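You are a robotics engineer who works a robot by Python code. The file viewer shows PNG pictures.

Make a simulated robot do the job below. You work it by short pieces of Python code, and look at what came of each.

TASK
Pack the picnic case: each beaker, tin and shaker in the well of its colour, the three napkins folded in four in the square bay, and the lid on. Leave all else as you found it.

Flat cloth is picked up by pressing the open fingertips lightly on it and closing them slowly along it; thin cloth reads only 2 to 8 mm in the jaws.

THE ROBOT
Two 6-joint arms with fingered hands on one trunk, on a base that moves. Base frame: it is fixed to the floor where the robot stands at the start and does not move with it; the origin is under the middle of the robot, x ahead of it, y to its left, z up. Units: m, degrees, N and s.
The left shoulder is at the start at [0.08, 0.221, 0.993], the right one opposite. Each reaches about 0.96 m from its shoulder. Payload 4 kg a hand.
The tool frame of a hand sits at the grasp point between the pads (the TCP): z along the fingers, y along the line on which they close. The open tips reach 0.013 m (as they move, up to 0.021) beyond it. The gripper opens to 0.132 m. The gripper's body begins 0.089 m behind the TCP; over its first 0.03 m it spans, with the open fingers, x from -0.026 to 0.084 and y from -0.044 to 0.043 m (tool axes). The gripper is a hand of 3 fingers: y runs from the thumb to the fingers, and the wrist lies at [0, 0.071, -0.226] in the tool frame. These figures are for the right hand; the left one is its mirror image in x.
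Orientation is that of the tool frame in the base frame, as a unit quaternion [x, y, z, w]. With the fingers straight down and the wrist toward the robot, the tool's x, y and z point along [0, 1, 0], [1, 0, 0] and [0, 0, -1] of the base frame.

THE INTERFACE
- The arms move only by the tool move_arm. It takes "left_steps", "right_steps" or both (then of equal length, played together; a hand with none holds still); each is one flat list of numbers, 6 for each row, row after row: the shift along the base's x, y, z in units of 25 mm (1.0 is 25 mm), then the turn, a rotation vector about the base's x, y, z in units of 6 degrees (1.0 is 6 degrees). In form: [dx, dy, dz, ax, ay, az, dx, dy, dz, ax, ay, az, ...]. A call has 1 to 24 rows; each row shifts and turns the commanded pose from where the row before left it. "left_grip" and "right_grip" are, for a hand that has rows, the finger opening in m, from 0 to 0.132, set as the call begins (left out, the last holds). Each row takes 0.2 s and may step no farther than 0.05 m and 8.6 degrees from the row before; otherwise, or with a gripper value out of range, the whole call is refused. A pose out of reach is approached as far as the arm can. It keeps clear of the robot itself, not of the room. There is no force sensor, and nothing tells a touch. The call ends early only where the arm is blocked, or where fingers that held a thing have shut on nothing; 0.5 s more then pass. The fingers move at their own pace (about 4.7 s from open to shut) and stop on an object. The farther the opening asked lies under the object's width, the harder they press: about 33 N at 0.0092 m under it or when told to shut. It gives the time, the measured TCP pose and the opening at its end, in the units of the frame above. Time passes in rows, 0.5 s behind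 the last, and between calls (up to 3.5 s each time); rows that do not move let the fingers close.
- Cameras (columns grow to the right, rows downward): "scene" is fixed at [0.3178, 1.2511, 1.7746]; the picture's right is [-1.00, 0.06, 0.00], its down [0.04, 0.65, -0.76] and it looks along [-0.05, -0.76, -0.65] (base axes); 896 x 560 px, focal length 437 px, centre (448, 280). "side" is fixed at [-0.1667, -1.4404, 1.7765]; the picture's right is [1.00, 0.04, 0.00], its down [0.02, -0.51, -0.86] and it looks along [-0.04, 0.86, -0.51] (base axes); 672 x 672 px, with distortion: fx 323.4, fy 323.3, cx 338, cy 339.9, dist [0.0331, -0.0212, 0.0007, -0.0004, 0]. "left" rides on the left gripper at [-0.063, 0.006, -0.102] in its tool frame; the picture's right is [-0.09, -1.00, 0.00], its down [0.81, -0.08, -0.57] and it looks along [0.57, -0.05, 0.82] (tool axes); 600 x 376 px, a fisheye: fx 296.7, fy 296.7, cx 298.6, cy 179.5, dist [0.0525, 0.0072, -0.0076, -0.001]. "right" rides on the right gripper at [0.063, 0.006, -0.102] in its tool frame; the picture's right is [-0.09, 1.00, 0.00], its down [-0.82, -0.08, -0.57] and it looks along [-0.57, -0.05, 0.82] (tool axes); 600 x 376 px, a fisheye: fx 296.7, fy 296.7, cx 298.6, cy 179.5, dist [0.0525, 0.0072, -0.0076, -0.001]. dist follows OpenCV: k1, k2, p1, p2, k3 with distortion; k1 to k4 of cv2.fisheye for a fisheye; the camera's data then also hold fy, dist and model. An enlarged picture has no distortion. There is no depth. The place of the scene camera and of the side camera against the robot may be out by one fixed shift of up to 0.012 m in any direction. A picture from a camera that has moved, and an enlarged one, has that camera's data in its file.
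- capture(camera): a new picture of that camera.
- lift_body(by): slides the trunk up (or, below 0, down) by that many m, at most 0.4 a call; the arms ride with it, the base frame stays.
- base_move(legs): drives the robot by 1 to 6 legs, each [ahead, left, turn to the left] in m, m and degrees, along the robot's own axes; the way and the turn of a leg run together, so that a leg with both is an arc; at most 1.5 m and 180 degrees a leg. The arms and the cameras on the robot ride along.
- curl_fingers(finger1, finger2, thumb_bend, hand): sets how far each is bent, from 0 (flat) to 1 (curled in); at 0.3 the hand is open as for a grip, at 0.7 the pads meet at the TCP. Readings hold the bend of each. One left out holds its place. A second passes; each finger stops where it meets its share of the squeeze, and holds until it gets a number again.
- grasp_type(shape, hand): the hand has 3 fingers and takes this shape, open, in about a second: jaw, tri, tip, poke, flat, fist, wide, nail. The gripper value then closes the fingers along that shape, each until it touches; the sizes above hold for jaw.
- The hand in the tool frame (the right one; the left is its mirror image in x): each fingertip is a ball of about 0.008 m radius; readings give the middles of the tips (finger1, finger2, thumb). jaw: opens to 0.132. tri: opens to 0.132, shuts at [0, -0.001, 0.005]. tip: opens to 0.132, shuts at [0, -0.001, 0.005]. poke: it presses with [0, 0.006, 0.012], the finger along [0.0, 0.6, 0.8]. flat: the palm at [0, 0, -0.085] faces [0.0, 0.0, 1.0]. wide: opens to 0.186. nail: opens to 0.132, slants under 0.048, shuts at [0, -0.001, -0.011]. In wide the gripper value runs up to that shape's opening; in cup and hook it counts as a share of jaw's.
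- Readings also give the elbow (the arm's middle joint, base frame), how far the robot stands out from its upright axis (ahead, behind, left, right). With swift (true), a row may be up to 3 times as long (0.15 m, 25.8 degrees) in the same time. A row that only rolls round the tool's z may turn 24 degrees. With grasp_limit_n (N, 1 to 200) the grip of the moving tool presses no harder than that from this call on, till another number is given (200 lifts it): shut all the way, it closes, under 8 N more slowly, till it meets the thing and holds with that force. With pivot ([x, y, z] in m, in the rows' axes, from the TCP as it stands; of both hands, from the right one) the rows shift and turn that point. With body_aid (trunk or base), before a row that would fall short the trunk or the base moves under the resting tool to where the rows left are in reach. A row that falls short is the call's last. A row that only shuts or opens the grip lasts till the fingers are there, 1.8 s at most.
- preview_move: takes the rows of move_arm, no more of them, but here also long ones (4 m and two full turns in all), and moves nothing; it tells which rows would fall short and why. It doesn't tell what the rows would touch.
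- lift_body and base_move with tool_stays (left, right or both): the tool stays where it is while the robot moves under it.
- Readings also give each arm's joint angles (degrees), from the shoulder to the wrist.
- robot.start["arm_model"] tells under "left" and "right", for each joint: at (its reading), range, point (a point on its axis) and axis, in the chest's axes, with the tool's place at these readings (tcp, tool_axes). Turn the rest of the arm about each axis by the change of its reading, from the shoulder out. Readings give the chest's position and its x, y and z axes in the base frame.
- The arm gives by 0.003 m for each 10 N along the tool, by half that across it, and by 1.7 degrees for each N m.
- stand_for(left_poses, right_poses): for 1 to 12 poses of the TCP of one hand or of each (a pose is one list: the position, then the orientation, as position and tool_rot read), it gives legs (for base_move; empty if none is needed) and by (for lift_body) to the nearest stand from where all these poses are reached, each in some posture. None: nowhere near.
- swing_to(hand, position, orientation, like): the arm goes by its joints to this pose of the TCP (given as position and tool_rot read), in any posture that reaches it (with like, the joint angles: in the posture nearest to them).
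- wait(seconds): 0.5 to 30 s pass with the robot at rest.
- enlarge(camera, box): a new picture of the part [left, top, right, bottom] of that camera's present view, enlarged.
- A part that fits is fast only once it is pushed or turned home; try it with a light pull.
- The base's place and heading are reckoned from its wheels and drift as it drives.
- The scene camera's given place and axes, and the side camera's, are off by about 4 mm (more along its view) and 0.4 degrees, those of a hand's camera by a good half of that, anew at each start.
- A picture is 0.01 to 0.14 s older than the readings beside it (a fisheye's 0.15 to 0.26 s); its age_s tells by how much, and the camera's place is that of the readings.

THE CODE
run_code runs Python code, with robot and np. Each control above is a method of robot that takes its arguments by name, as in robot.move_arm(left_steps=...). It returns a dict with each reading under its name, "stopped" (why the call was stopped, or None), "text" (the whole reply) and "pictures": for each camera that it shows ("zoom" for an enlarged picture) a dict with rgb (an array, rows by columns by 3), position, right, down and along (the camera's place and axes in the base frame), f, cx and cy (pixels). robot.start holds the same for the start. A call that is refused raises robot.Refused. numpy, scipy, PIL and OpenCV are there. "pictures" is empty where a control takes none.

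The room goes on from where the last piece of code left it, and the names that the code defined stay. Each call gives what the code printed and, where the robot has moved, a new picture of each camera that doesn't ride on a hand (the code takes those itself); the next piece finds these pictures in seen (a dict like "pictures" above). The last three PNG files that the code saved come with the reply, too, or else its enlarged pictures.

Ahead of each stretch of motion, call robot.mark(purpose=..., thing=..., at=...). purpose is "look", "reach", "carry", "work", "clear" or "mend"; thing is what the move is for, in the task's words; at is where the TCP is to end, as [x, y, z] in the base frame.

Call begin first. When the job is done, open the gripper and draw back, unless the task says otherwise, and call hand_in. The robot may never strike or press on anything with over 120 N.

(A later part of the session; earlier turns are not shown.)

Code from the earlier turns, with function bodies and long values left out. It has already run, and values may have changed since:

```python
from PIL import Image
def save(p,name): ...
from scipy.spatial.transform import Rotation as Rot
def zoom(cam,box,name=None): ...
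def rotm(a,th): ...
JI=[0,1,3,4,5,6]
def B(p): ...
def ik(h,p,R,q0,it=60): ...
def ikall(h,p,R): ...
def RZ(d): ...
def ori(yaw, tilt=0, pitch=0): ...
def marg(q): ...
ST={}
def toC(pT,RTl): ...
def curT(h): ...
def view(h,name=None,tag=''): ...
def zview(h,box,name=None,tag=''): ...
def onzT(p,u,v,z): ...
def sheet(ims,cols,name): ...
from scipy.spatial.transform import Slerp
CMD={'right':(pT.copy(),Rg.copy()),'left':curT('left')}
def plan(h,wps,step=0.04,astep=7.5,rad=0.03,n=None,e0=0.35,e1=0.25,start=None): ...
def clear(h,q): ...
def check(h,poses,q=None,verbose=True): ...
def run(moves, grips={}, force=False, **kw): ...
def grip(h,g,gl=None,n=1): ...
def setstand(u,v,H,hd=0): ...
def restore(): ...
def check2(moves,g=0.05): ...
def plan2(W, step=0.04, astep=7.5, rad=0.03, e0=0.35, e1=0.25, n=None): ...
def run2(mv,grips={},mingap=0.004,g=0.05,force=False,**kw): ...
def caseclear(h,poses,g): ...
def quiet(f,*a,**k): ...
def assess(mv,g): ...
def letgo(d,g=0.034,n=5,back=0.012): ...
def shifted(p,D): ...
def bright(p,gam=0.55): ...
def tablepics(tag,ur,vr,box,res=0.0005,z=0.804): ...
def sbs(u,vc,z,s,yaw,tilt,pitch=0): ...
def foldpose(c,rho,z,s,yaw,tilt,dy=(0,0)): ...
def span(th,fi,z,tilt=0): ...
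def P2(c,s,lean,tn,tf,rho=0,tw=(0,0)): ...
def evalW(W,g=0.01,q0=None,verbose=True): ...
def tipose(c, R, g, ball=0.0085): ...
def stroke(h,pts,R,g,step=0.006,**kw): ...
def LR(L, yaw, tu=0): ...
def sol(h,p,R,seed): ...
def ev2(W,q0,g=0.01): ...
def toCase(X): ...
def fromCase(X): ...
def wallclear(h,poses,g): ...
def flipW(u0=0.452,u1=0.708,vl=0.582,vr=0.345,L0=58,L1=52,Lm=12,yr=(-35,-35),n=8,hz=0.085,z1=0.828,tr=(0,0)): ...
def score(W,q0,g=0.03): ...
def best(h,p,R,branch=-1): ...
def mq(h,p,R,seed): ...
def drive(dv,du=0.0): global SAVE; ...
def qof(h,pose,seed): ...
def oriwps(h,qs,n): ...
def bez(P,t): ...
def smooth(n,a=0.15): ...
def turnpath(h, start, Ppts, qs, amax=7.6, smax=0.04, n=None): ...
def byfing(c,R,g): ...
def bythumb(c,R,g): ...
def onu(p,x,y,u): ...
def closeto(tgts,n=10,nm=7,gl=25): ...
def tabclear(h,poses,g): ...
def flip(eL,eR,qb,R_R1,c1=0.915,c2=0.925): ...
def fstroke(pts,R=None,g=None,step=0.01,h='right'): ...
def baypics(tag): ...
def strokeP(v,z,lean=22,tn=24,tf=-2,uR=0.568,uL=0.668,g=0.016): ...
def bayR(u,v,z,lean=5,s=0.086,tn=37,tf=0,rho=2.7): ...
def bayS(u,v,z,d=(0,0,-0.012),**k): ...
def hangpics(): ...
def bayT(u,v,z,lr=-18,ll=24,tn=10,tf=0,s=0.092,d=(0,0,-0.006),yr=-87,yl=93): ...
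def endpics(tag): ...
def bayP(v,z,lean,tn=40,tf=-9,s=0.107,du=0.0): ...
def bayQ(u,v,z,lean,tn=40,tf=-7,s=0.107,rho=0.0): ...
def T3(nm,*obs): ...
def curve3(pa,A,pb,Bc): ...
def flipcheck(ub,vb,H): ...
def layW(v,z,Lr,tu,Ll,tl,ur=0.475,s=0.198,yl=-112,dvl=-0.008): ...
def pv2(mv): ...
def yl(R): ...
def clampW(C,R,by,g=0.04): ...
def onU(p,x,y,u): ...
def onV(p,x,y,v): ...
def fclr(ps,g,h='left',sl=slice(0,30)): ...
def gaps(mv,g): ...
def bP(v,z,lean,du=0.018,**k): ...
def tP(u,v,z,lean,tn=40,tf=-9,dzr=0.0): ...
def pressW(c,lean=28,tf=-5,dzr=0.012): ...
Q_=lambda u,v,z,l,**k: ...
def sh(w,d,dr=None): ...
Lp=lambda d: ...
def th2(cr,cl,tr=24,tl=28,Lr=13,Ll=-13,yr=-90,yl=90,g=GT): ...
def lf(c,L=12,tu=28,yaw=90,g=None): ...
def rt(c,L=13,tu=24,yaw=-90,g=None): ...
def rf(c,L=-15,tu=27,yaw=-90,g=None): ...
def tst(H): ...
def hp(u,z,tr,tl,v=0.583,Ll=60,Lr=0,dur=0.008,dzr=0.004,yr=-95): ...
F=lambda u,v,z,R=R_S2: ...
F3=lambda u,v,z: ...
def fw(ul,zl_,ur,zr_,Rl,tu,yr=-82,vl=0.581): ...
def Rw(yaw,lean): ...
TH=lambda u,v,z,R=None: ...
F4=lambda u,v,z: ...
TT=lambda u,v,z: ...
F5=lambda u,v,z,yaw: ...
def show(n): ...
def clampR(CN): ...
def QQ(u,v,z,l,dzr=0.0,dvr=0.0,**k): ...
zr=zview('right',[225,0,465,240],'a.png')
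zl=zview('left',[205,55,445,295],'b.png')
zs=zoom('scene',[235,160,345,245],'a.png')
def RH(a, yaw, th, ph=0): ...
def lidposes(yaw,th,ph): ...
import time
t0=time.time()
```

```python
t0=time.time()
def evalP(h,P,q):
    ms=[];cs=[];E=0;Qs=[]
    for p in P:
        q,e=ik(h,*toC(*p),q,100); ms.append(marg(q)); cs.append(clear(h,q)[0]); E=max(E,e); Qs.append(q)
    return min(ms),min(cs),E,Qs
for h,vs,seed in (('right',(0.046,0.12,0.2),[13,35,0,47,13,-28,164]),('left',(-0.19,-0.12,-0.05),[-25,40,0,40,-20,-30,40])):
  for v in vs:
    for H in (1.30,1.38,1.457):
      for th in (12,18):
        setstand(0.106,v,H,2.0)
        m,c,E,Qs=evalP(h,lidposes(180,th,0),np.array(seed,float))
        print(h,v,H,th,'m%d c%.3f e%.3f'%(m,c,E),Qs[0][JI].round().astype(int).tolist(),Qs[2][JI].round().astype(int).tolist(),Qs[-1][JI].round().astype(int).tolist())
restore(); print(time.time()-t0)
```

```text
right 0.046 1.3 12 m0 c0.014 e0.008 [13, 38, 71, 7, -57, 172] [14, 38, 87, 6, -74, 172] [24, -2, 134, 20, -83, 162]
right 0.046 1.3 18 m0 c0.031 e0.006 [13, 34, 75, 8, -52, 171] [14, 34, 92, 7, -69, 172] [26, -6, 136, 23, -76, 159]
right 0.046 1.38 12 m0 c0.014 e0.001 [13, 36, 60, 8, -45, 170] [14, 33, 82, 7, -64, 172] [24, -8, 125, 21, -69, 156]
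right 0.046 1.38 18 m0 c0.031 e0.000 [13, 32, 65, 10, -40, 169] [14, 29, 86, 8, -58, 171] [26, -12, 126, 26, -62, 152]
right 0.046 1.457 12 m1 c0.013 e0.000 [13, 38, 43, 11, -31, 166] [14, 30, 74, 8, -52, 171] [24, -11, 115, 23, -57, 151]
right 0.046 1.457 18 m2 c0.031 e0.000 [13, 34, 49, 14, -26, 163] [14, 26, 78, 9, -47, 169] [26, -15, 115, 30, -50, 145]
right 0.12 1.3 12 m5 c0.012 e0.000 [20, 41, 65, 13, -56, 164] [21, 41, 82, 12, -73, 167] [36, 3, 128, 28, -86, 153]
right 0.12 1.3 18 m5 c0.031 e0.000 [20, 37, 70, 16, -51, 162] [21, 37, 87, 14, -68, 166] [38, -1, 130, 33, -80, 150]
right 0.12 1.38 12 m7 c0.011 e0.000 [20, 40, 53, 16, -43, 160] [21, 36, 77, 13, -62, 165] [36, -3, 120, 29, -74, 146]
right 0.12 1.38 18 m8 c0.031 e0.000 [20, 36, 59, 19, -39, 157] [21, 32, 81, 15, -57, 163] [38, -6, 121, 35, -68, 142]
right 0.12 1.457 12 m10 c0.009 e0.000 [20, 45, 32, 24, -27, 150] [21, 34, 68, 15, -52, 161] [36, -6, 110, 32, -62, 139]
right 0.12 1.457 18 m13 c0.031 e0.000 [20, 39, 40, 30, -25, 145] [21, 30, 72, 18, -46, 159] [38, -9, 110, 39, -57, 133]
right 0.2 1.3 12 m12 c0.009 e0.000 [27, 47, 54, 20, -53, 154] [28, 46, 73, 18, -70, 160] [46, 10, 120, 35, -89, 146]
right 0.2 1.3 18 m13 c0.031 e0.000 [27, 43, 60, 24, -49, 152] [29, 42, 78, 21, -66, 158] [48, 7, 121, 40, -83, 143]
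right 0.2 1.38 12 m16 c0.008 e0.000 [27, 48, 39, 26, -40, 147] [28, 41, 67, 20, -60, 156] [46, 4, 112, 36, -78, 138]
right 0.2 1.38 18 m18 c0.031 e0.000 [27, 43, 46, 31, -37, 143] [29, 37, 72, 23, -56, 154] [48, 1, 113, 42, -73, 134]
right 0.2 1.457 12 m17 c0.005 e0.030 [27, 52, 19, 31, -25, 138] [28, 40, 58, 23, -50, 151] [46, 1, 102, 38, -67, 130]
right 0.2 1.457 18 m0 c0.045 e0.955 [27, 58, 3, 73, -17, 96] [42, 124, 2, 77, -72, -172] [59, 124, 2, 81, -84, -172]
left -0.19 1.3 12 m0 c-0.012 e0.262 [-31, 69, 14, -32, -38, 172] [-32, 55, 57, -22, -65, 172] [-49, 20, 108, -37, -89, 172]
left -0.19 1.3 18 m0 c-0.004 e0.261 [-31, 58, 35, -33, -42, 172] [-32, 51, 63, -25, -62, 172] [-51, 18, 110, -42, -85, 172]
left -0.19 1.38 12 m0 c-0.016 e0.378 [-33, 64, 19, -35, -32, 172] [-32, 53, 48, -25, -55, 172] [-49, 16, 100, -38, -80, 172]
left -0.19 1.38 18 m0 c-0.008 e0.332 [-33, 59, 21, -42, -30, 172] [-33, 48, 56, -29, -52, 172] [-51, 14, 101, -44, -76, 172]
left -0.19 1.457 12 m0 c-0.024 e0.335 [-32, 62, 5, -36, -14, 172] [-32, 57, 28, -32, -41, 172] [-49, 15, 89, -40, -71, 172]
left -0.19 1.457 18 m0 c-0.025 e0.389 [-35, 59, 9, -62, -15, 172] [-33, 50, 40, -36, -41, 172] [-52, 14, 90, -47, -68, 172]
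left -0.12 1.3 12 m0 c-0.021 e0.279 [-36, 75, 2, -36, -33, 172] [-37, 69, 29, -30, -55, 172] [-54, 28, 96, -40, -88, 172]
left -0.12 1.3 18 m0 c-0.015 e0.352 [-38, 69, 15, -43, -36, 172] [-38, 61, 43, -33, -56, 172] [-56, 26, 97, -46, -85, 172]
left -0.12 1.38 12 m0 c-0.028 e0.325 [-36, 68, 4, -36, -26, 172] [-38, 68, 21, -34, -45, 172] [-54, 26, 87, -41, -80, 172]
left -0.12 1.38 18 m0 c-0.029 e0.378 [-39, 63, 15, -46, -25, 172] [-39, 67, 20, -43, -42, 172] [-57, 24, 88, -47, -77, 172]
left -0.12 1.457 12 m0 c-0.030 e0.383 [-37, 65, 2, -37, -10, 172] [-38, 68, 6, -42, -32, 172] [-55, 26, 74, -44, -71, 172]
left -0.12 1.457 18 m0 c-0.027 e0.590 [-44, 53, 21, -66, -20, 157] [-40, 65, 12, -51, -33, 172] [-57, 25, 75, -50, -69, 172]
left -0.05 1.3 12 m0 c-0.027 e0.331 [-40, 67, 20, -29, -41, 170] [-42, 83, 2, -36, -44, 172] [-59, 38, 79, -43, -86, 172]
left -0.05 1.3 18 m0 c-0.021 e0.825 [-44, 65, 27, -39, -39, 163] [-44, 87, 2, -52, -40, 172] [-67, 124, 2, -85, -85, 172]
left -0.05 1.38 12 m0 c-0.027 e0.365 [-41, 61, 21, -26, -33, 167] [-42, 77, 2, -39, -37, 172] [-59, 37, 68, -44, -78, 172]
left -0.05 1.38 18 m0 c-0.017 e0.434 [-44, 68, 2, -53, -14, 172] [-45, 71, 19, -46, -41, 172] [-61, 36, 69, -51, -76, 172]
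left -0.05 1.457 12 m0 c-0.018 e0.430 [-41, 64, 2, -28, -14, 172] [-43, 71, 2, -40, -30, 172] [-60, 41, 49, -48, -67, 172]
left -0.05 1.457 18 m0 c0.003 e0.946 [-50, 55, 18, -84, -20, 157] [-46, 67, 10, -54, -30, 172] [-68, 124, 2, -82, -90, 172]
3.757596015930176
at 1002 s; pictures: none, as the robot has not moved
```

```python
for v in (0.046,0.09,0.12):
  for th,ph in ((15,-8),(15,0),(15,8)):
    setstand(0.106,v,1.457,2.0)
    m,c,E,Qs=evalP('right',lidposes(180,th,ph),np.array([13,35,0,47,13,-28,164.]))
    print(v,th,ph,'m%d c%.3f e%.3f'%(m,c,E),[round(clear('right',q)[0],3) for q in Qs[:3]],Qs[0][JI].round().astype(int).tolist(),Qs[2][JI].round().astype(int).tolist(),Qs[-1][JI].round().astype(int).tolist())
restore()
```

```text
0.046 15 -8 m6 c0.024 e0.000 [np.float64(0.044), np.float64(0.024), np.float64(0.029)] [16, 38, 43, 30, -30, 153] [17, 29, 74, 20, -51, 166] [30, -11, 113, 37, -59, 144]
0.046 15 0 m2 c0.024 e0.000 [np.float64(0.047), np.float64(0.024), np.float64(0.028)] [13, 36, 47, 12, -28, 165] [14, 28, 76, 8, -50, 170] [25, -13, 115, 26, -53, 148]
0.046 15 8 m0 c0.025 e0.032 [np.float64(0.053), np.float64(0.025), np.float64(0.028)] [10, 36, 47, -6, -27, 172] [11, 28, 76, -3, -49, 172] [19, -15, 117, 14, -48, 154]
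0.09 15 -8 m11 c0.022 e0.000 [np.float64(0.04), np.float64(0.022), np.float64(0.029)] [20, 41, 36, 38, -30, 143] [21, 31, 70, 24, -51, 160] [37, -7, 110, 41, -64, 139]
0.09 15 0 m7 c0.022 e0.000 [np.float64(0.043), np.float64(0.022), np.float64(0.028)] [17, 39, 42, 20, -27, 155] [18, 30, 73, 13, -49, 164] [32, -10, 113, 32, -57, 140]
0.09 15 8 m2 c0.023 e0.000 [np.float64(0.05), np.float64(0.023), np.float64(0.029)] [14, 38, 43, 2, -26, 169] [15, 29, 74, 2, -48, 168] [27, -12, 114, 22, -51, 144]
0.12 15 -8 m15 c0.021 e0.000 [np.float64(0.038), np.float64(0.021), np.float64(0.029)] [23, 46, 29, 45, -29, 134] [24, 33, 67, 27, -51, 156] [41, -4, 107, 43, -66, 135]
0.12 15 0 m11 c0.021 e0.000 [np.float64(0.04), np.float64(0.021), np.float64(0.028)] [20, 42, 36, 26, -26, 148] [21, 32, 70, 16, -49, 160] [37, -8, 110, 35, -60, 136]
0.12 15 8 m7 c0.021 e0.000 [np.float64(0.047), np.float64(0.021), np.float64(0.029)] [17, 40, 39, 7, -24, 162] [18, 30, 72, 5, -47, 164] [32, -10, 113, 27, -53, 138]
at 1002 s; pictures: none, as the robot has not moved
```

```python
robot.mark(purpose='reach',thing='lid',at=B(np.array([0.80,-0.29,0.965])).tolist())
drive(0.065,0.002)
RL_=LR(38,90,-5); PL_=np.array([0.66,0.05,0.93])
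Rg=RH(-4,180,15)
pr,Rr=CMD['right']
Rm=Slerp([0,1],Rot.from_matrix([Rr,Rg]))
W=[{'right':(np.array([0.60,-0.14,0.965]),Rm(0.3).as_matrix()),'left':(np.array([0.67,0.01,0.925]),LR(25,90,-6))},
   {'right':(np.array([0.70,-0.25,0.975]),Rm(0.7).as_matrix()),'left':(PL_,RL_)},
   {'right':(np.array([0.80,-0.29,0.965]),Rg),'left':(PL_,RL_)}]
mv=plan2(W,step=0.04,rad=0.06)
print(len(mv['right']),gaps(mv,0.05),gaps(mv,0.12)); check2(mv,0.05); pv2(mv)
```

```text
[0.1166, 0.1005, -4.0] [0.1064 0.1097 1.4573] {'right': [0.576, -0.055, 0.908], 'left': [0.681, -0.064, 0.906]}
16 [0.037, 0.059, 0.054, 0.054, 0.067, 0.087, 0.113, 0.146, 0.18, 0.202, 0.22, 0.238, 0.252, 0.265, 0.271, 0.269] [0.037, 0.059, 0.06, 0.028, 0.021, 0.044, 0.078, 0.116, 0.153, 0.18, 0.196, 0.214, 0.229, 0.242, 0.251, 0.251]
right 16 rows err 0.0000 marg 12 shelf/table/wall [0.079 0.16  0.221] q [ 22.  21.  82.  17. -51. 160.] maxdq 8
left 16 rows err 0.0001 marg 32 shelf/table/wall [0.108 0.177 0.262] q [-12.  21.  65.  79. -83.  92.] maxdq 6
arm gap 0.037 at row 0 (np.int64(55), np.int64(63))
PV: ['every row is in reach']
at 1004 s; pictures: scene, side
```

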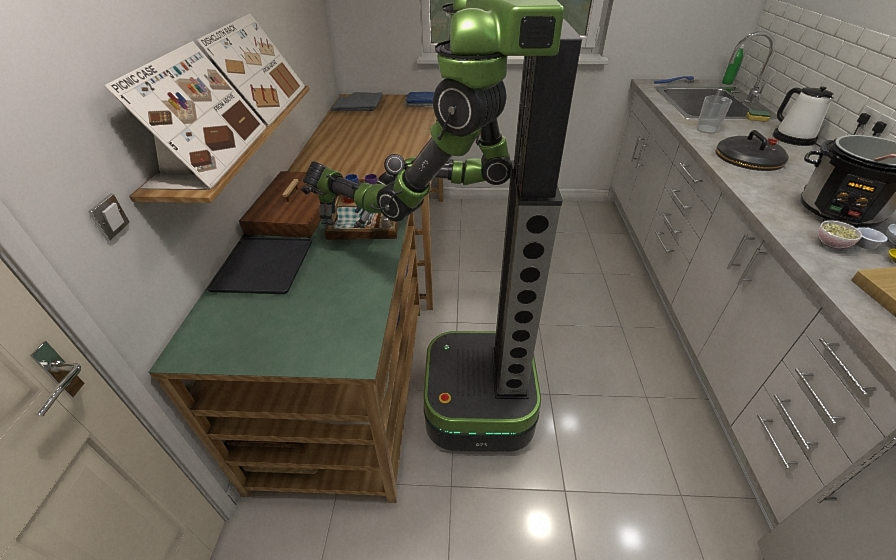

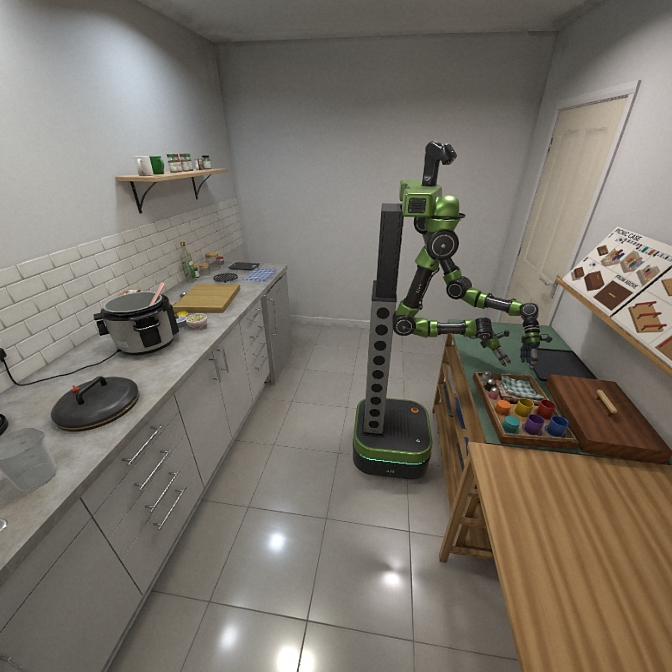

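```python
V0={h:view(h,None,'lid0') for h in ('right','left')}
robot.mark(purpose='reach',thing='lid',at=B(np.array([0.80,-0.29,0.965])).tolist())
W1=[W[0],{'right':(np.array([0.665,-0.235,0.975]),Rm(0.75).as_matrix()),'left':(PL_,RL_)}]
mv=plan2(W1,step=0.04,rad=0.06)
gp=gaps(mv,0.09); print(len(mv['right']),gp)
if pv2(mv) and min(gp)>0.02:
    run2(mv,{'left':0.12,'right':0.05},g=0.09)
V1={h:view(h,None,'lid1') for h in ('right','left')}
sheet([Image.fromarray(a['rgb']) for a in list(V0.values())+list(V1.values())],2,'a.png')
```

```text
13 [0.037, 0.056, 0.056, 0.037, 0.044, 0.061, 0.082, 0.107, 0.134, 0.162, 0.183, 0.197, 0.203]
PV: ['every row is in reach']
right 13 rows err 0.0000 marg 25 shelf/table/wall [0.193 0.16  0.365] q [ 23.  -2. 113.  29. -60. 133.] maxdq 7
left 13 rows err 0.0001 marg 32 shelf/table/wall [0.108 0.177 0.262] q [-12.  21.  65.  79. -83.  92.] maxdq 6
arm gap 0.037 at row 0 (np.int64(55), np.int64(63))
right 13 rows err 0.0000 marg 25 shelf/table/wall [0.193 0.16  0.365] q [ 23.  -2. 113.  29. -60. 133.] maxdq 7
left 13 rows err 0.0001 marg 32 shelf/table/wall [0.108 0.177 0.262] q [-12.  21.  65.  79. -83.  92.] maxdq 6
  right at [ 0.6653 -0.2334  0.9754] off [0.3 1.6 0.4] 0.4 deg gap 0.0504 H 1.4573
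  left at [0.6595 0.0515 0.9304] off [-0.5  1.5  0.4] 0.1 deg gap 0.1186 H 1.4573
at 1007 s; pictures: scene, side, a.png
```

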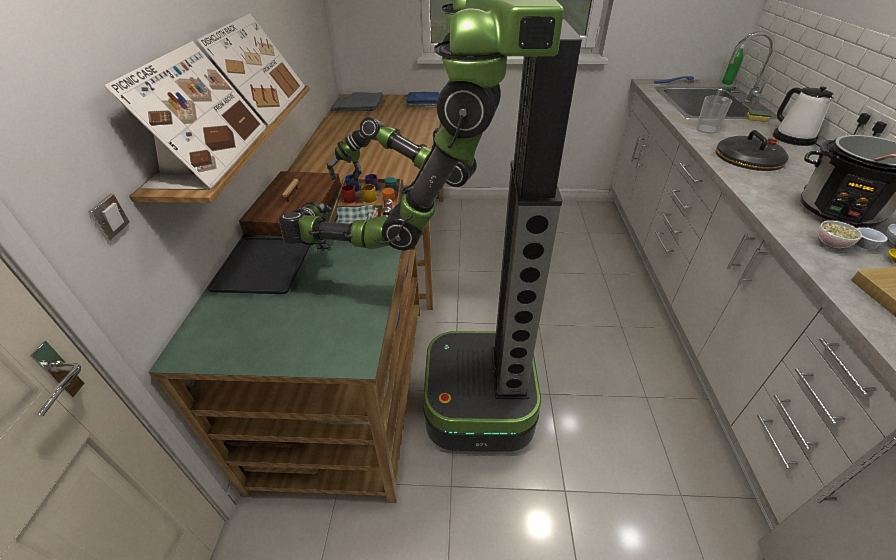

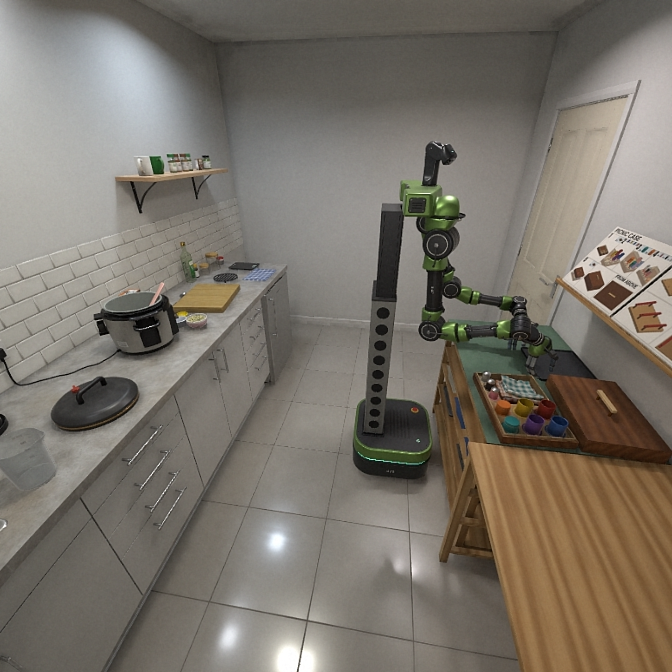

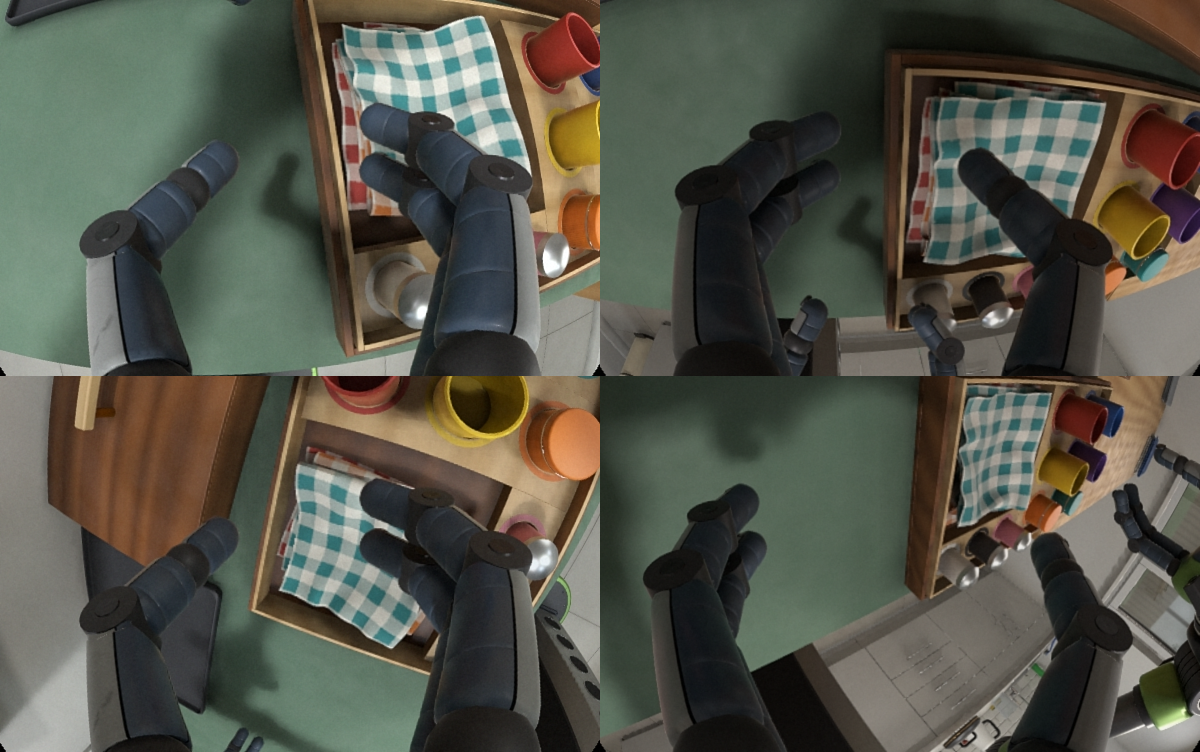

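```python
S1=zoom('side',[490,415,550,460],'a.png'); S2=zoom('side',[550,415,610,460],'b.png'); S3=zoom('side',[620,425,672,470],'c.png')
S4=zoom('side',[465,360,565,400]); save(S4,'d.png') if False else None
```

```text
at 1007 s; pictures: a.png, b.png, c.png
```

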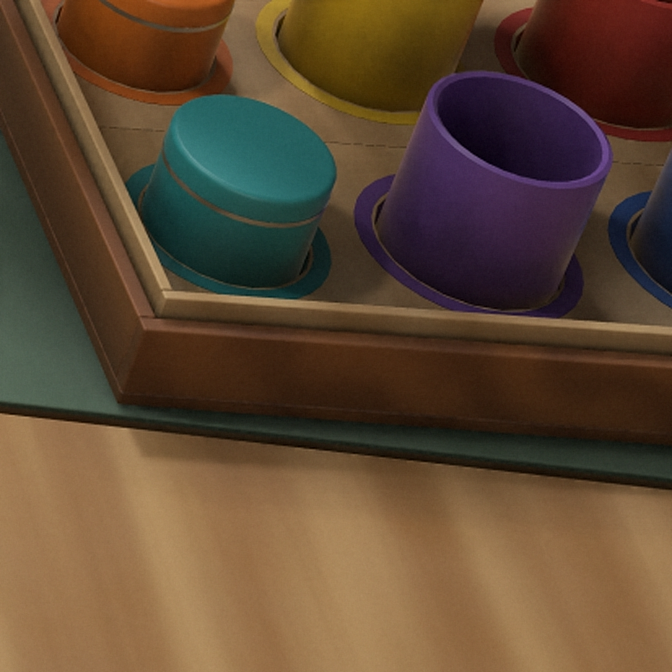

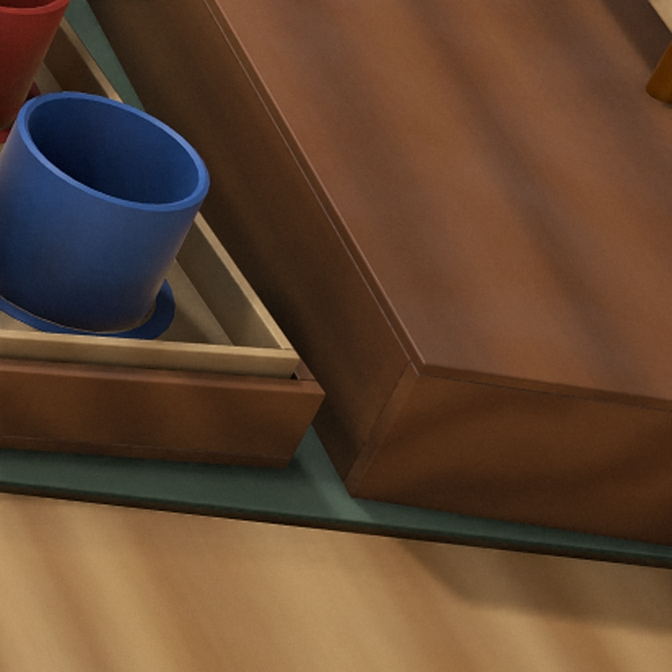

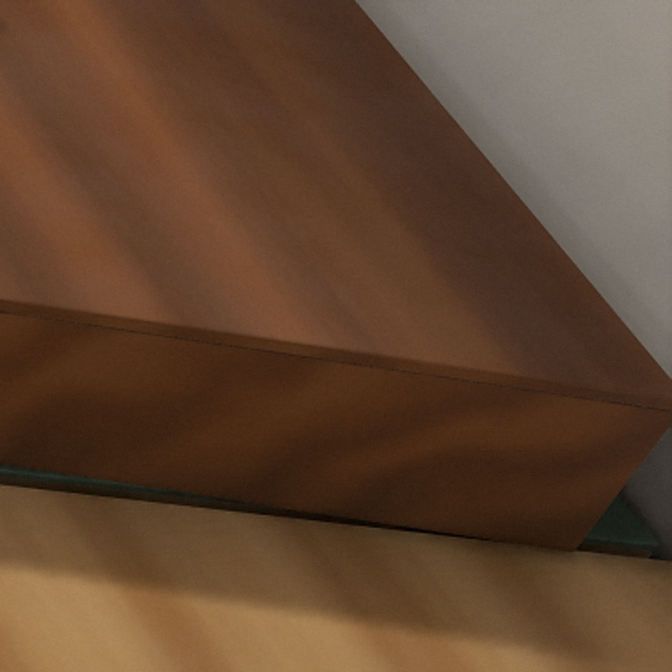

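```python
S5=zoom('scene',[330,168,410,218])
RL_=LR(38,90,7); PL_=np.array([0.672,0.05,0.93])
W2=[{'right':(np.array([0.78,-0.285,0.968]),Rg),'left':(PL_,RL_)},{'right':(np.array([0.865,-0.292,0.945]),Rg),'left':(PL_,RL_)}]
mv=plan2(W2,step=0.04,rad=0.05)
gp=gaps(mv,0.12); print(len(mv['right']),gp)
Q,E,C=check('right',mv['right'])
if pv2(mv) and min(gp)>0.02 and C[0]>0.02:
    robot.mark(purpose='reach',thing='lid',at=B(W2[-1]['right'][0]).tolist())
    run2(mv,g=0.12)
V2={h:view(h,None,'lid2') for h in ('right','left')}
sheet([Image.fromarray(a['rgb']) for a in V2.values()],2,'a.png'); zd=zoom('side',[545,290,672,420],'b.png'); zs=zoom('scene',[240,120,400,240],'c.png')
```

```text
8 [0.194, 0.203, 0.219, 0.236, 0.249, 0.246, 0.242, 0.241]
right 8 rows err 0.0000 marg 12 shelf/table/wall [0.047 0.213 0.156] q [ 20.  32.  62.  17. -41. 159.] maxdq 9
PV: ['every row is in reach']
right 8 rows err 0.0000 marg 12 shelf/table/wall [0.047 0.213 0.156] q [ 20.  32.  62.  17. -41. 159.] maxdq 9
left 8 rows err 0.0000 marg 33 shelf/table/wall [0.134 0.177 0.275] q [-13.  15.  74.  78. -74.  87.] maxdq 3
arm gap 0.194 at row 0 (np.int64(61), np.int64(30))
right 8 rows err 0.0000 marg 12 shelf/table/wall [0.047 0.213 0.156] q [ 20.  32.  62.  17. -41. 159.] maxdq 9
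left 8 rows err 0.0000 marg 33 shelf/table/wall [0.134 0.177 0.275] q [-13.  15.  74.  78. -74.  87.] maxdq 3
  right at [ 0.865  -0.2912  0.945 ] off [-0.   0.8  0. ] 0.4 deg gap 0.0504 H 1.4573
  left at [0.6718 0.0514 0.9307] off [-0.2  1.4  0.7] 0.1 deg gap 0.1186 H 1.4573
at 1009 s; pictures: scene, side, a.png, b.png, c.png
```

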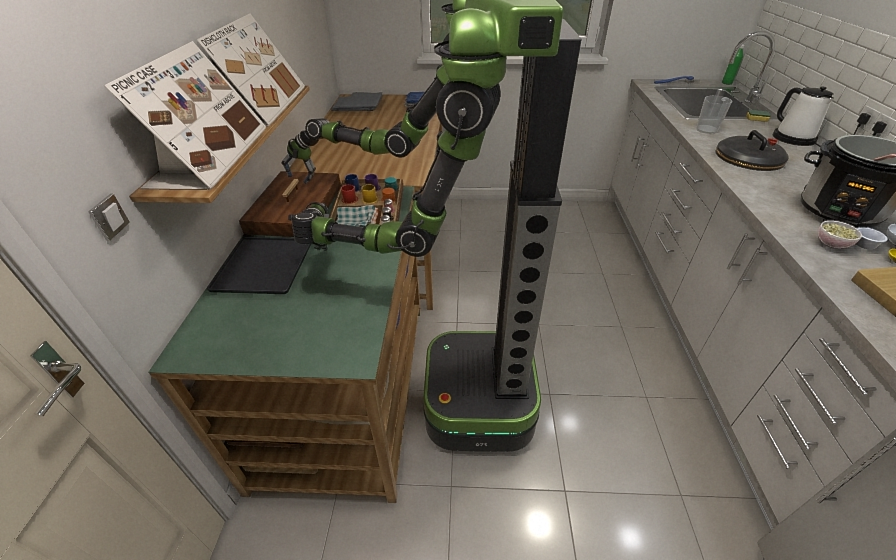

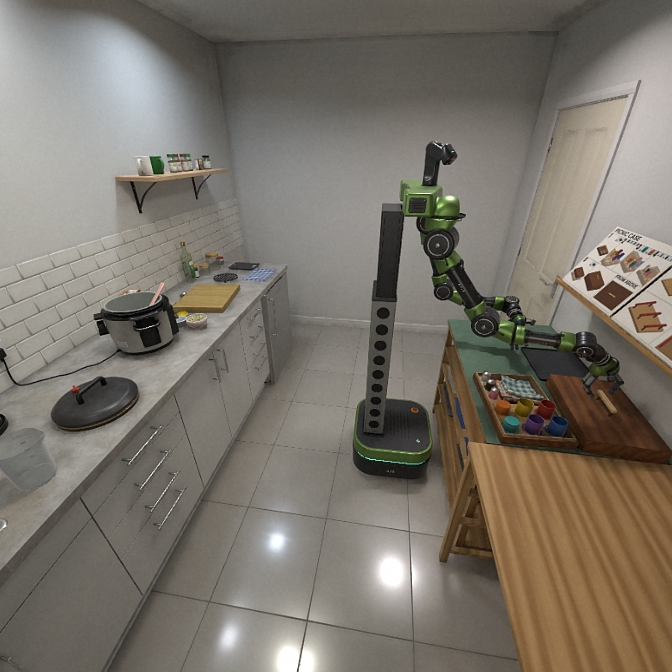

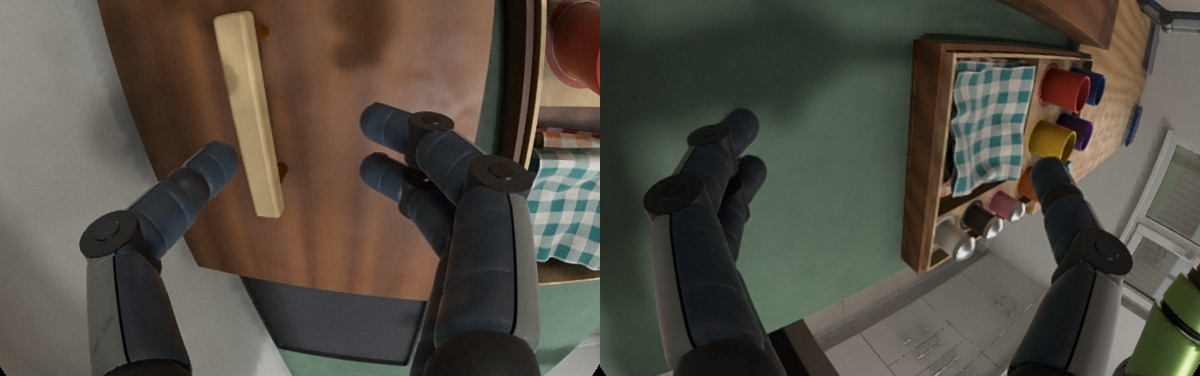

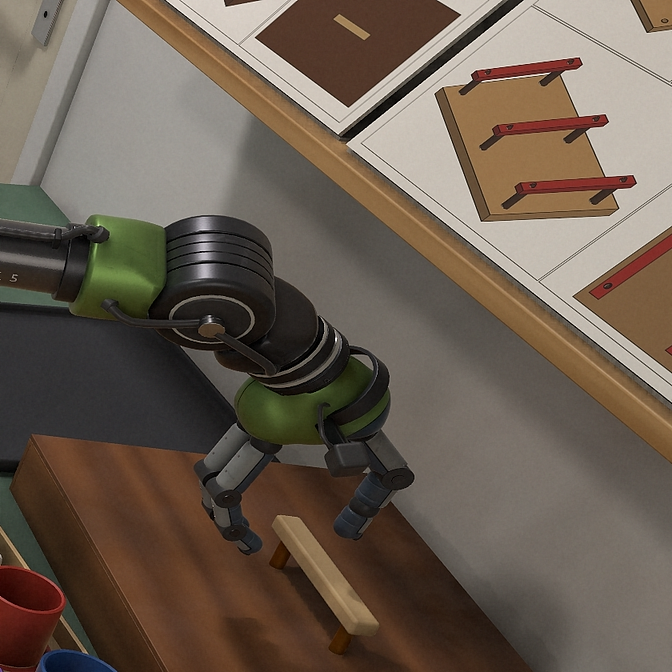

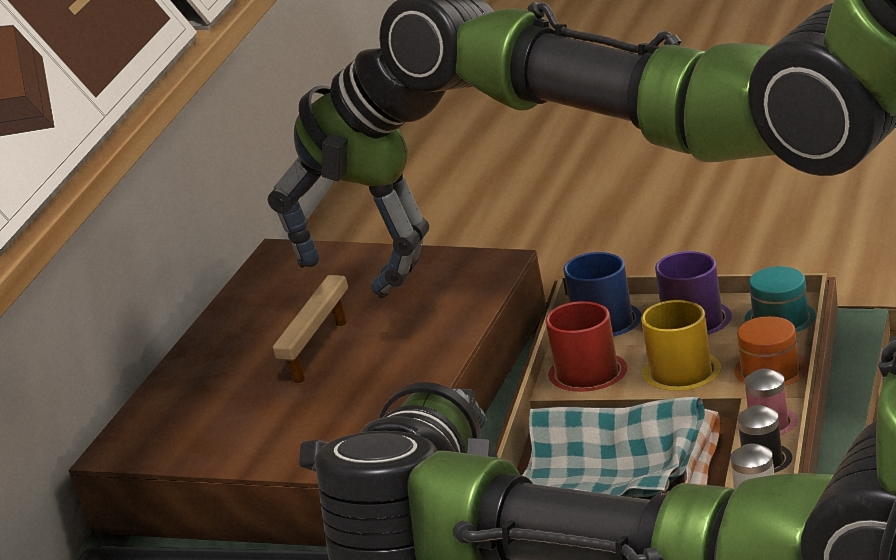

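```python
H1=zview('right',[180,0,310,110],'a.png'); H2=zview('right',[215,130,325,240],'b.png'); H3=zoom('side',[590,380,630,420],'c.png')
```

```text
at 1009 s; pictures: a.png, b.png, c.png
```

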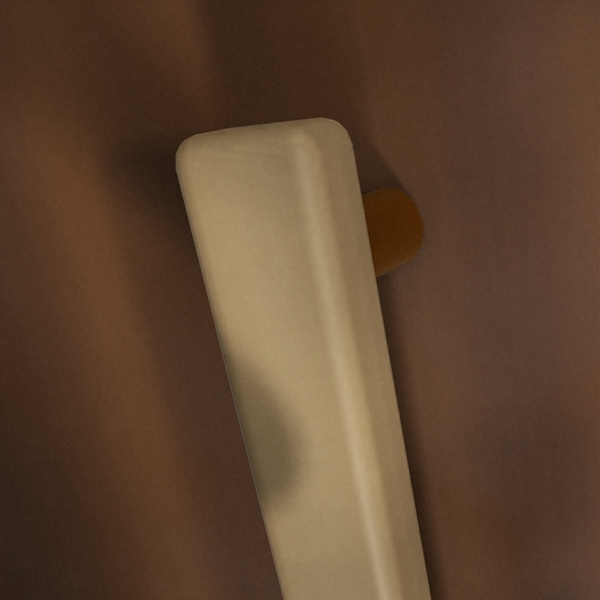

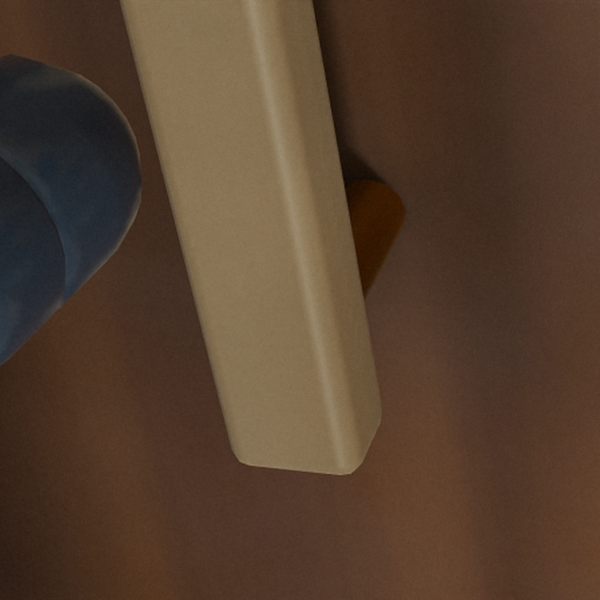

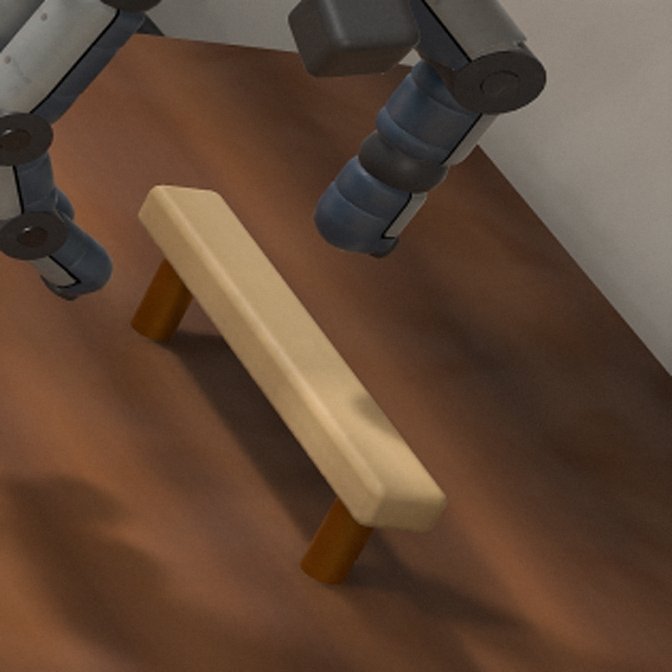

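```python
H4=zoom('scene',[270,170,320,205],'a.png'); H5=zview('right',[170,220,450,376],'b.png'); H6=zview('right',[440,0,600,160],'c.png')
```

```text
at 1009 s; pictures: a.png, b.png, c.png
```

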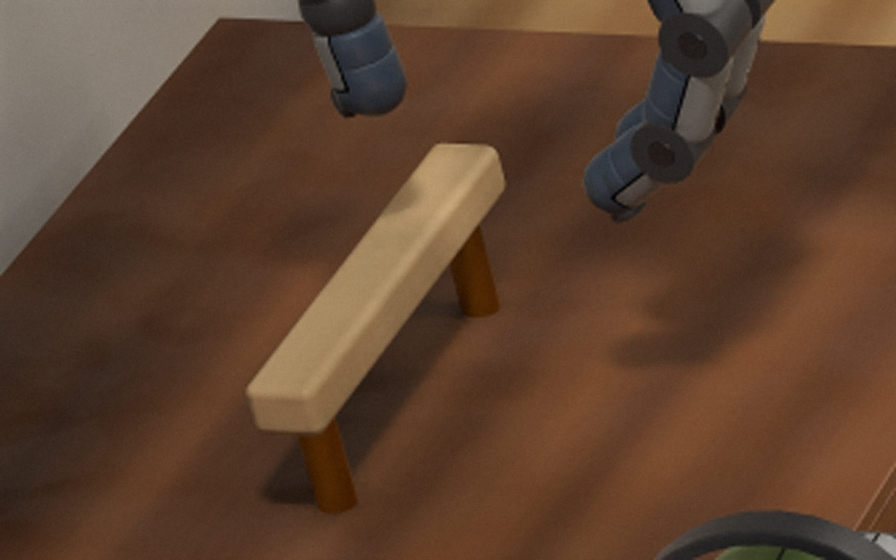

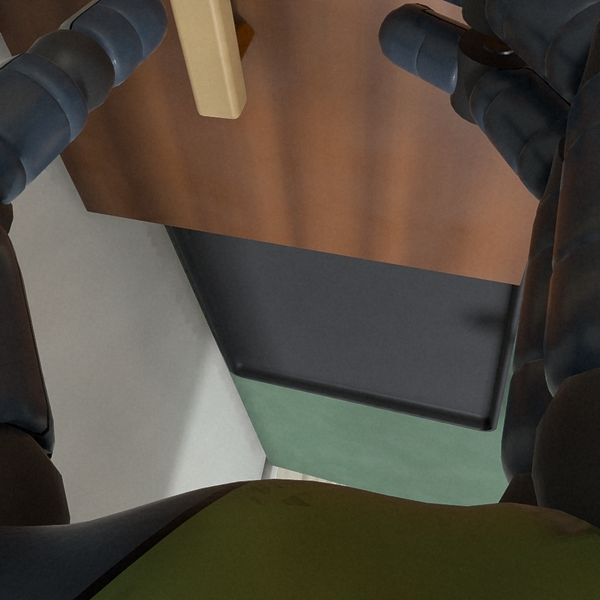

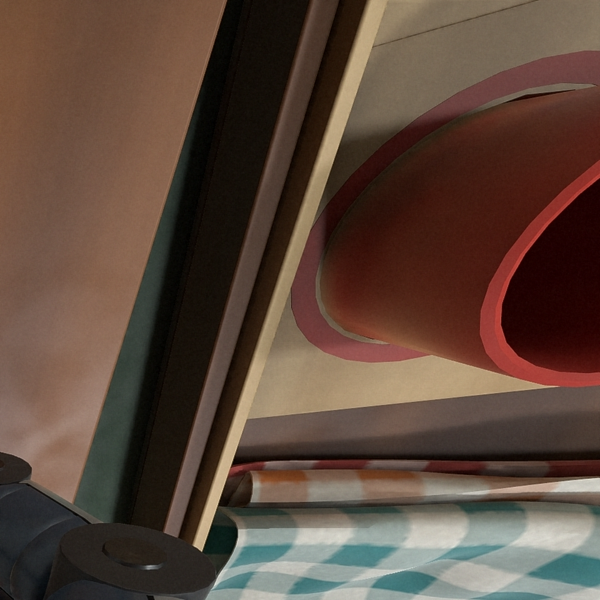

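```python
for nm,a,b in (('Lnear',(158,187),(312,397)),('Lfar',(218,191),(250,388)),('Rnear',(380,492),(493,149)),('Rfar',(444,494),(435,144)),('Lnear bot',(140,216),(322,430)),('Rnear bot',(365,525),(505,185)),('postL',(152,332),(336,502)),('postR',(325,572),(480,308))):
    T3(nm,(H3,*a),(H4,*b))
print('hand cam')
T3('Lfar',(H2,240,461),(V1['right'],75,51)); T3('Lnear',(H2,345,471),(V1['right'],89,54))
for z in (0.898,0.902,0.906):
    print(z,[onzT(p,x,y,z)[:2].round(4).tolist() for p,x,y in ((H1,178,138),(H1,310,122),(H2,238,462),(H2,349,474))])
print('lid far-left',onzT(H5,88,211,0.862),onzT(H5,520,285,0.862),'near edge',onzT(H6,226,0,0.862),onzT(H6,74,500,0.862))
T3('lid FL',(H5,88,211),(V1['right'],49,126))
T3('thumb',(H3,345,222),(H4,378,86)); p,R=curT('right'); print(p+R@np.array(ST['right_fingertips'][2]))
```

```text
Lnear [ 0.8924 -0.23    0.9021] [0.0072, 0.0072]
Lfar [ 0.9075 -0.231   0.9034] [0.0068, 0.0068]
Rnear [ 0.8847 -0.3571  0.9023] [0.0063, 0.0063]
Rfar [ 0.8996 -0.3569  0.9035] [0.0062, 0.0062]
Lnear bot [ 0.8919 -0.2303  0.8921] [0.0066, 0.0066]
Rnear bot [ 0.8845 -0.358   0.8916] [0.0066, 0.0066]
postL [ 0.8996 -0.2444  0.8627] [0.0061, 0.0061]
postR [ 0.8933 -0.3437  0.863 ] [0.0065, 0.0065]
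hand cam
Lfar [ 0.9117 -0.2289  0.9113] [0.0008, 0.0008]
Lnear [ 0.8989 -0.2261  0.9059] [0.0031, 0.0031]
0.898 [[0.9138, -0.3507], [0.8966, -0.3499], [0.9213, -0.215], [0.9051, -0.2142]]
0.902 [[0.9114, -0.3507], [0.8948, -0.3499], [0.9187, -0.2188], [0.903, -0.218]]
0.906 [[0.9091, -0.3507], [0.8929, -0.35], [0.9161, -0.2226], [0.9009, -0.2218]]
lid far-left [ 1.0534 -0.0832  0.862 ] [ 0.7802 -0.0701  0.862 ] near edge [ 0.7649 -0.379   0.862 ] [ 0.7709 -0.257   0.862 ]
lid FL [ 1.0338 -0.1066  0.8773] [0.0004, 0.0004]
thumb [ 0.8868 -0.3027  0.9484] [0.0061, 0.0061]
[ 0.8982 -0.2923  0.9496]
at 1009 s; pictures: none, as the robot has not moved
```

```python
AL=-3.1; Rg=RH(AL,180,15); G=np.array([0.9055,-0.2848,0.9025])
mv={'right':plan('right',[(G+[-0.003,0,0.032],Rg),(G,Rg)],step=0.025,rad=0.018)}
Q,E,C=check('right',mv['right']); print([round(float(clear('right',q)[0]),3) for q in Q])
if pv2(mv) and C[0]>0.015:
    robot.mark(purpose='reach',thing='lid',at=B(G).tolist())
    run(mv,force=True)
V3=view('right','a.png','lid3'); H3=zoom('side',[585,375,635,425],'b.png'); H4=zoom('scene',[265,165,325,207],'c.png')
```

```text
right 5 rows err 0.0000 marg 14 shelf/table/wall [0.018 0.171 0.115] q [ 18.  43.  35.  25. -26. 150.] maxdq 8
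[0.037, 0.022, 0.018, 0.024, 0.028]
PV: ['every row is in reach']
right 5 rows err 0.0000 marg 14 shelf/table/wall [0.018 0.171 0.115] q [ 18.  43.  35.  25. -26. 150.] maxdq 8
  right at [ 0.9053 -0.2835  0.9029] off [-0.2  1.3  0.4] 0.3 deg gap 0.0504 H 1.4573
at 1012 s; pictures: scene, side, a.png, b.png, c.png
```

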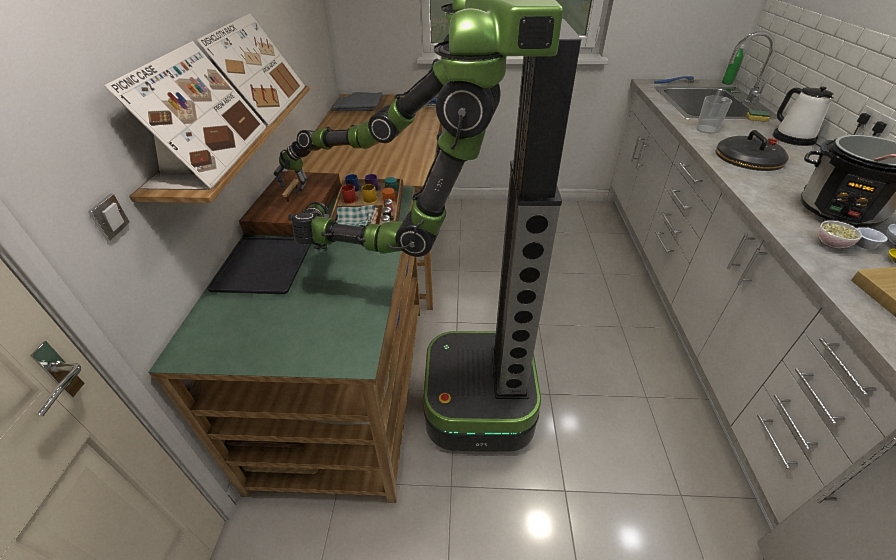

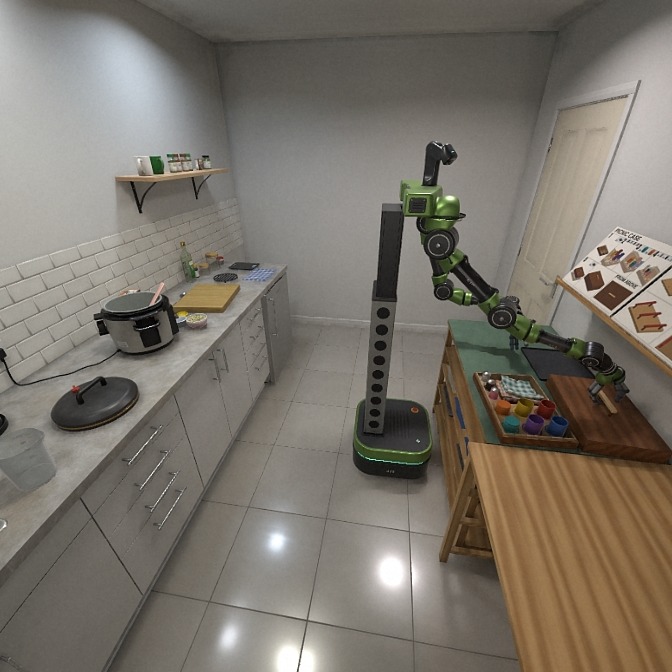

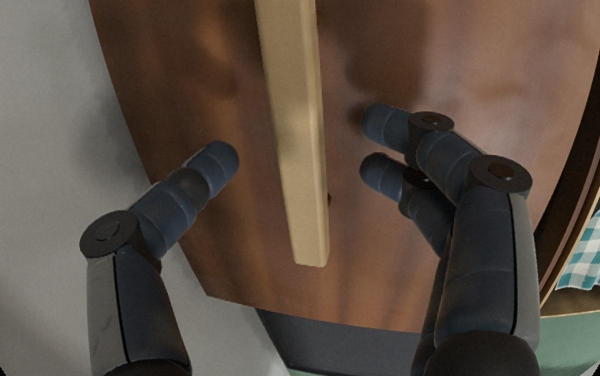

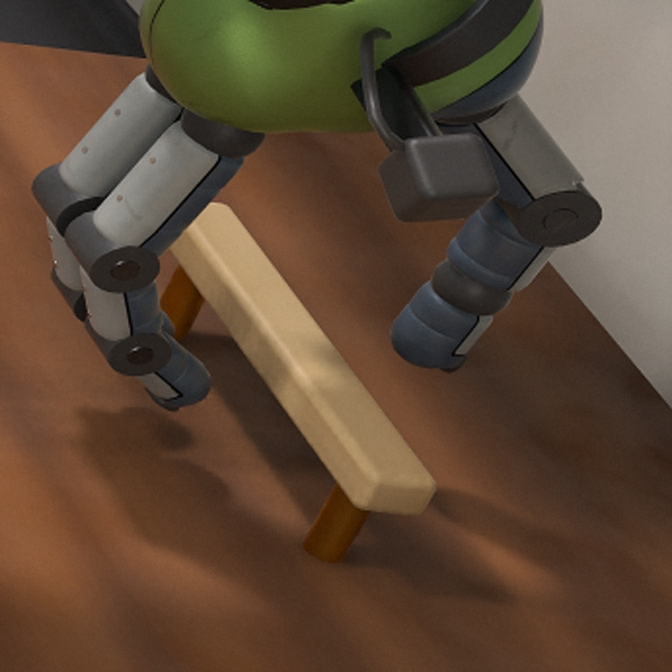

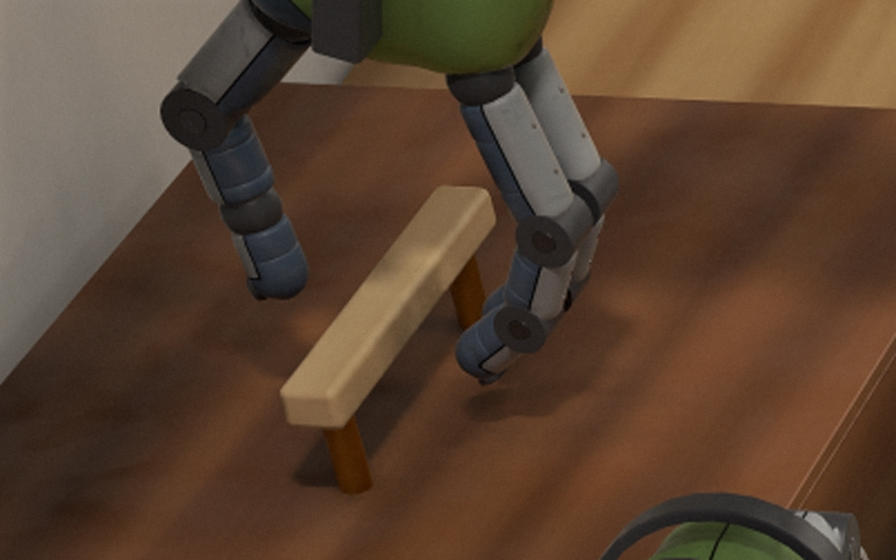

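```python
H7=zview('right',[255,195,365,305],'a.png')
T3('thumb',(H3,418,340),(H4,282,272)); T3('Rnear',(H3,375,478),(H4,487,191)); T3('Lfar',(H3,226,204),(H4,283,388)); T3('Rfar',(H3,435,480),(H4,438,187))
p,R=curT('right'); print([(p+R@np.array(t)).round(4).tolist() for t in ST['right_fingertips']])
```

```text
thumb [ 0.9273 -0.2951  0.9064] [0.0058, 0.0058]
Rnear [ 0.8844 -0.3571  0.9024] [0.0065, 0.0065]
Lfar [ 0.9072 -0.2312  0.9036] [0.0064, 0.0064]
Rfar [ 0.8996 -0.357   0.9035] [0.0065, 0.0065]
[[0.8745, -0.2937, 0.8887], [0.8748, -0.2697, 0.8904], [0.9386, -0.2842, 0.9074]]
at 1012 s; pictures: a.png
```

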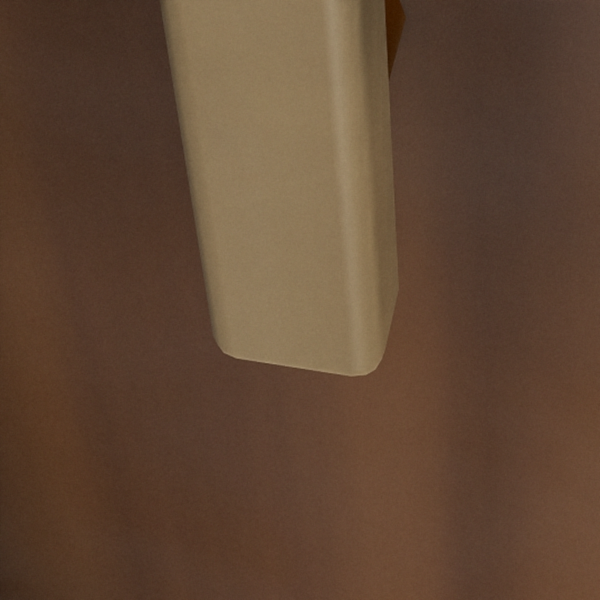

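```python
T3('Lfar',(H7,225,353),(H2,240,461)); T3('Lnear',(H7,366,373),(H2,345,471))
robot.mark(purpose='reach',thing='lid',at=B(G).tolist())
r=grip('right',0.0,gl=200,n=2)
print(r['text'][:600])
V4=view('right','a.png','lid4'); H3=zoom('side',[585,375,635,425],'b.png'); H4=zoom('scene',[265,165,325,207],'c.png')
p,R=curT('right'); print([(p+R@np.array(t)).round(4).tolist() for t in ST['right_fingertips']])
```

```text
Lfar [ 0.9133 -0.2264  0.9096] [0.0002, 0.0002]
Lnear [ 0.8991 -0.2261  0.9098] [0.0002, 0.0002]
  right gap 0.0163 [[0.0119, 0.0149, 0.0044], [-0.0119, 0.015, 0.0052], [0.0001, -0.0147, 0.0023]] off [ 0.2  1.1 -0.6]
clock: 1014.2
left_position: [0.6738, -0.0192, 0.9304]
left_tool_rot: [0.028, 0.944, -0.327, 0.04]
left_finger_gap: 0.1186
left_shape: jaw
left_bend: [0.34, 0.34, 0.34]
left_fingertips: [[-0.0122, 0.0678, 0.0054], [0.0124, 0.0678, 0.0054], [0.0, -0.0686, 0.0044]]
left_joint angles: [-12.9, 14.6, 0.0, 75.3, 77.9, -73.7, 87.6]
left_elbow: [0.336, 0.277, 1.104]
right_position: [0.8711, -0.3768, 0.9019]
right_tool_rot: [-0.645, 0.754, -0.095, 0.083]
right_finger_gap: 0.0163
right_shape: jaw
right_bend: [0.66, 0.66, 0.65]
right_fingertips: [[0.0119, 0.0149, 0.0044], [-0.0119, 0.015, 0.0052], [0.000
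[[0.8918, -0.2949, 0.8939], [0.8931, -0.2711, 0.8931], [0.9205, -0.2845, 0.9034]]
at 1014 s; pictures: scene, side, a.png, b.png, c.png
```

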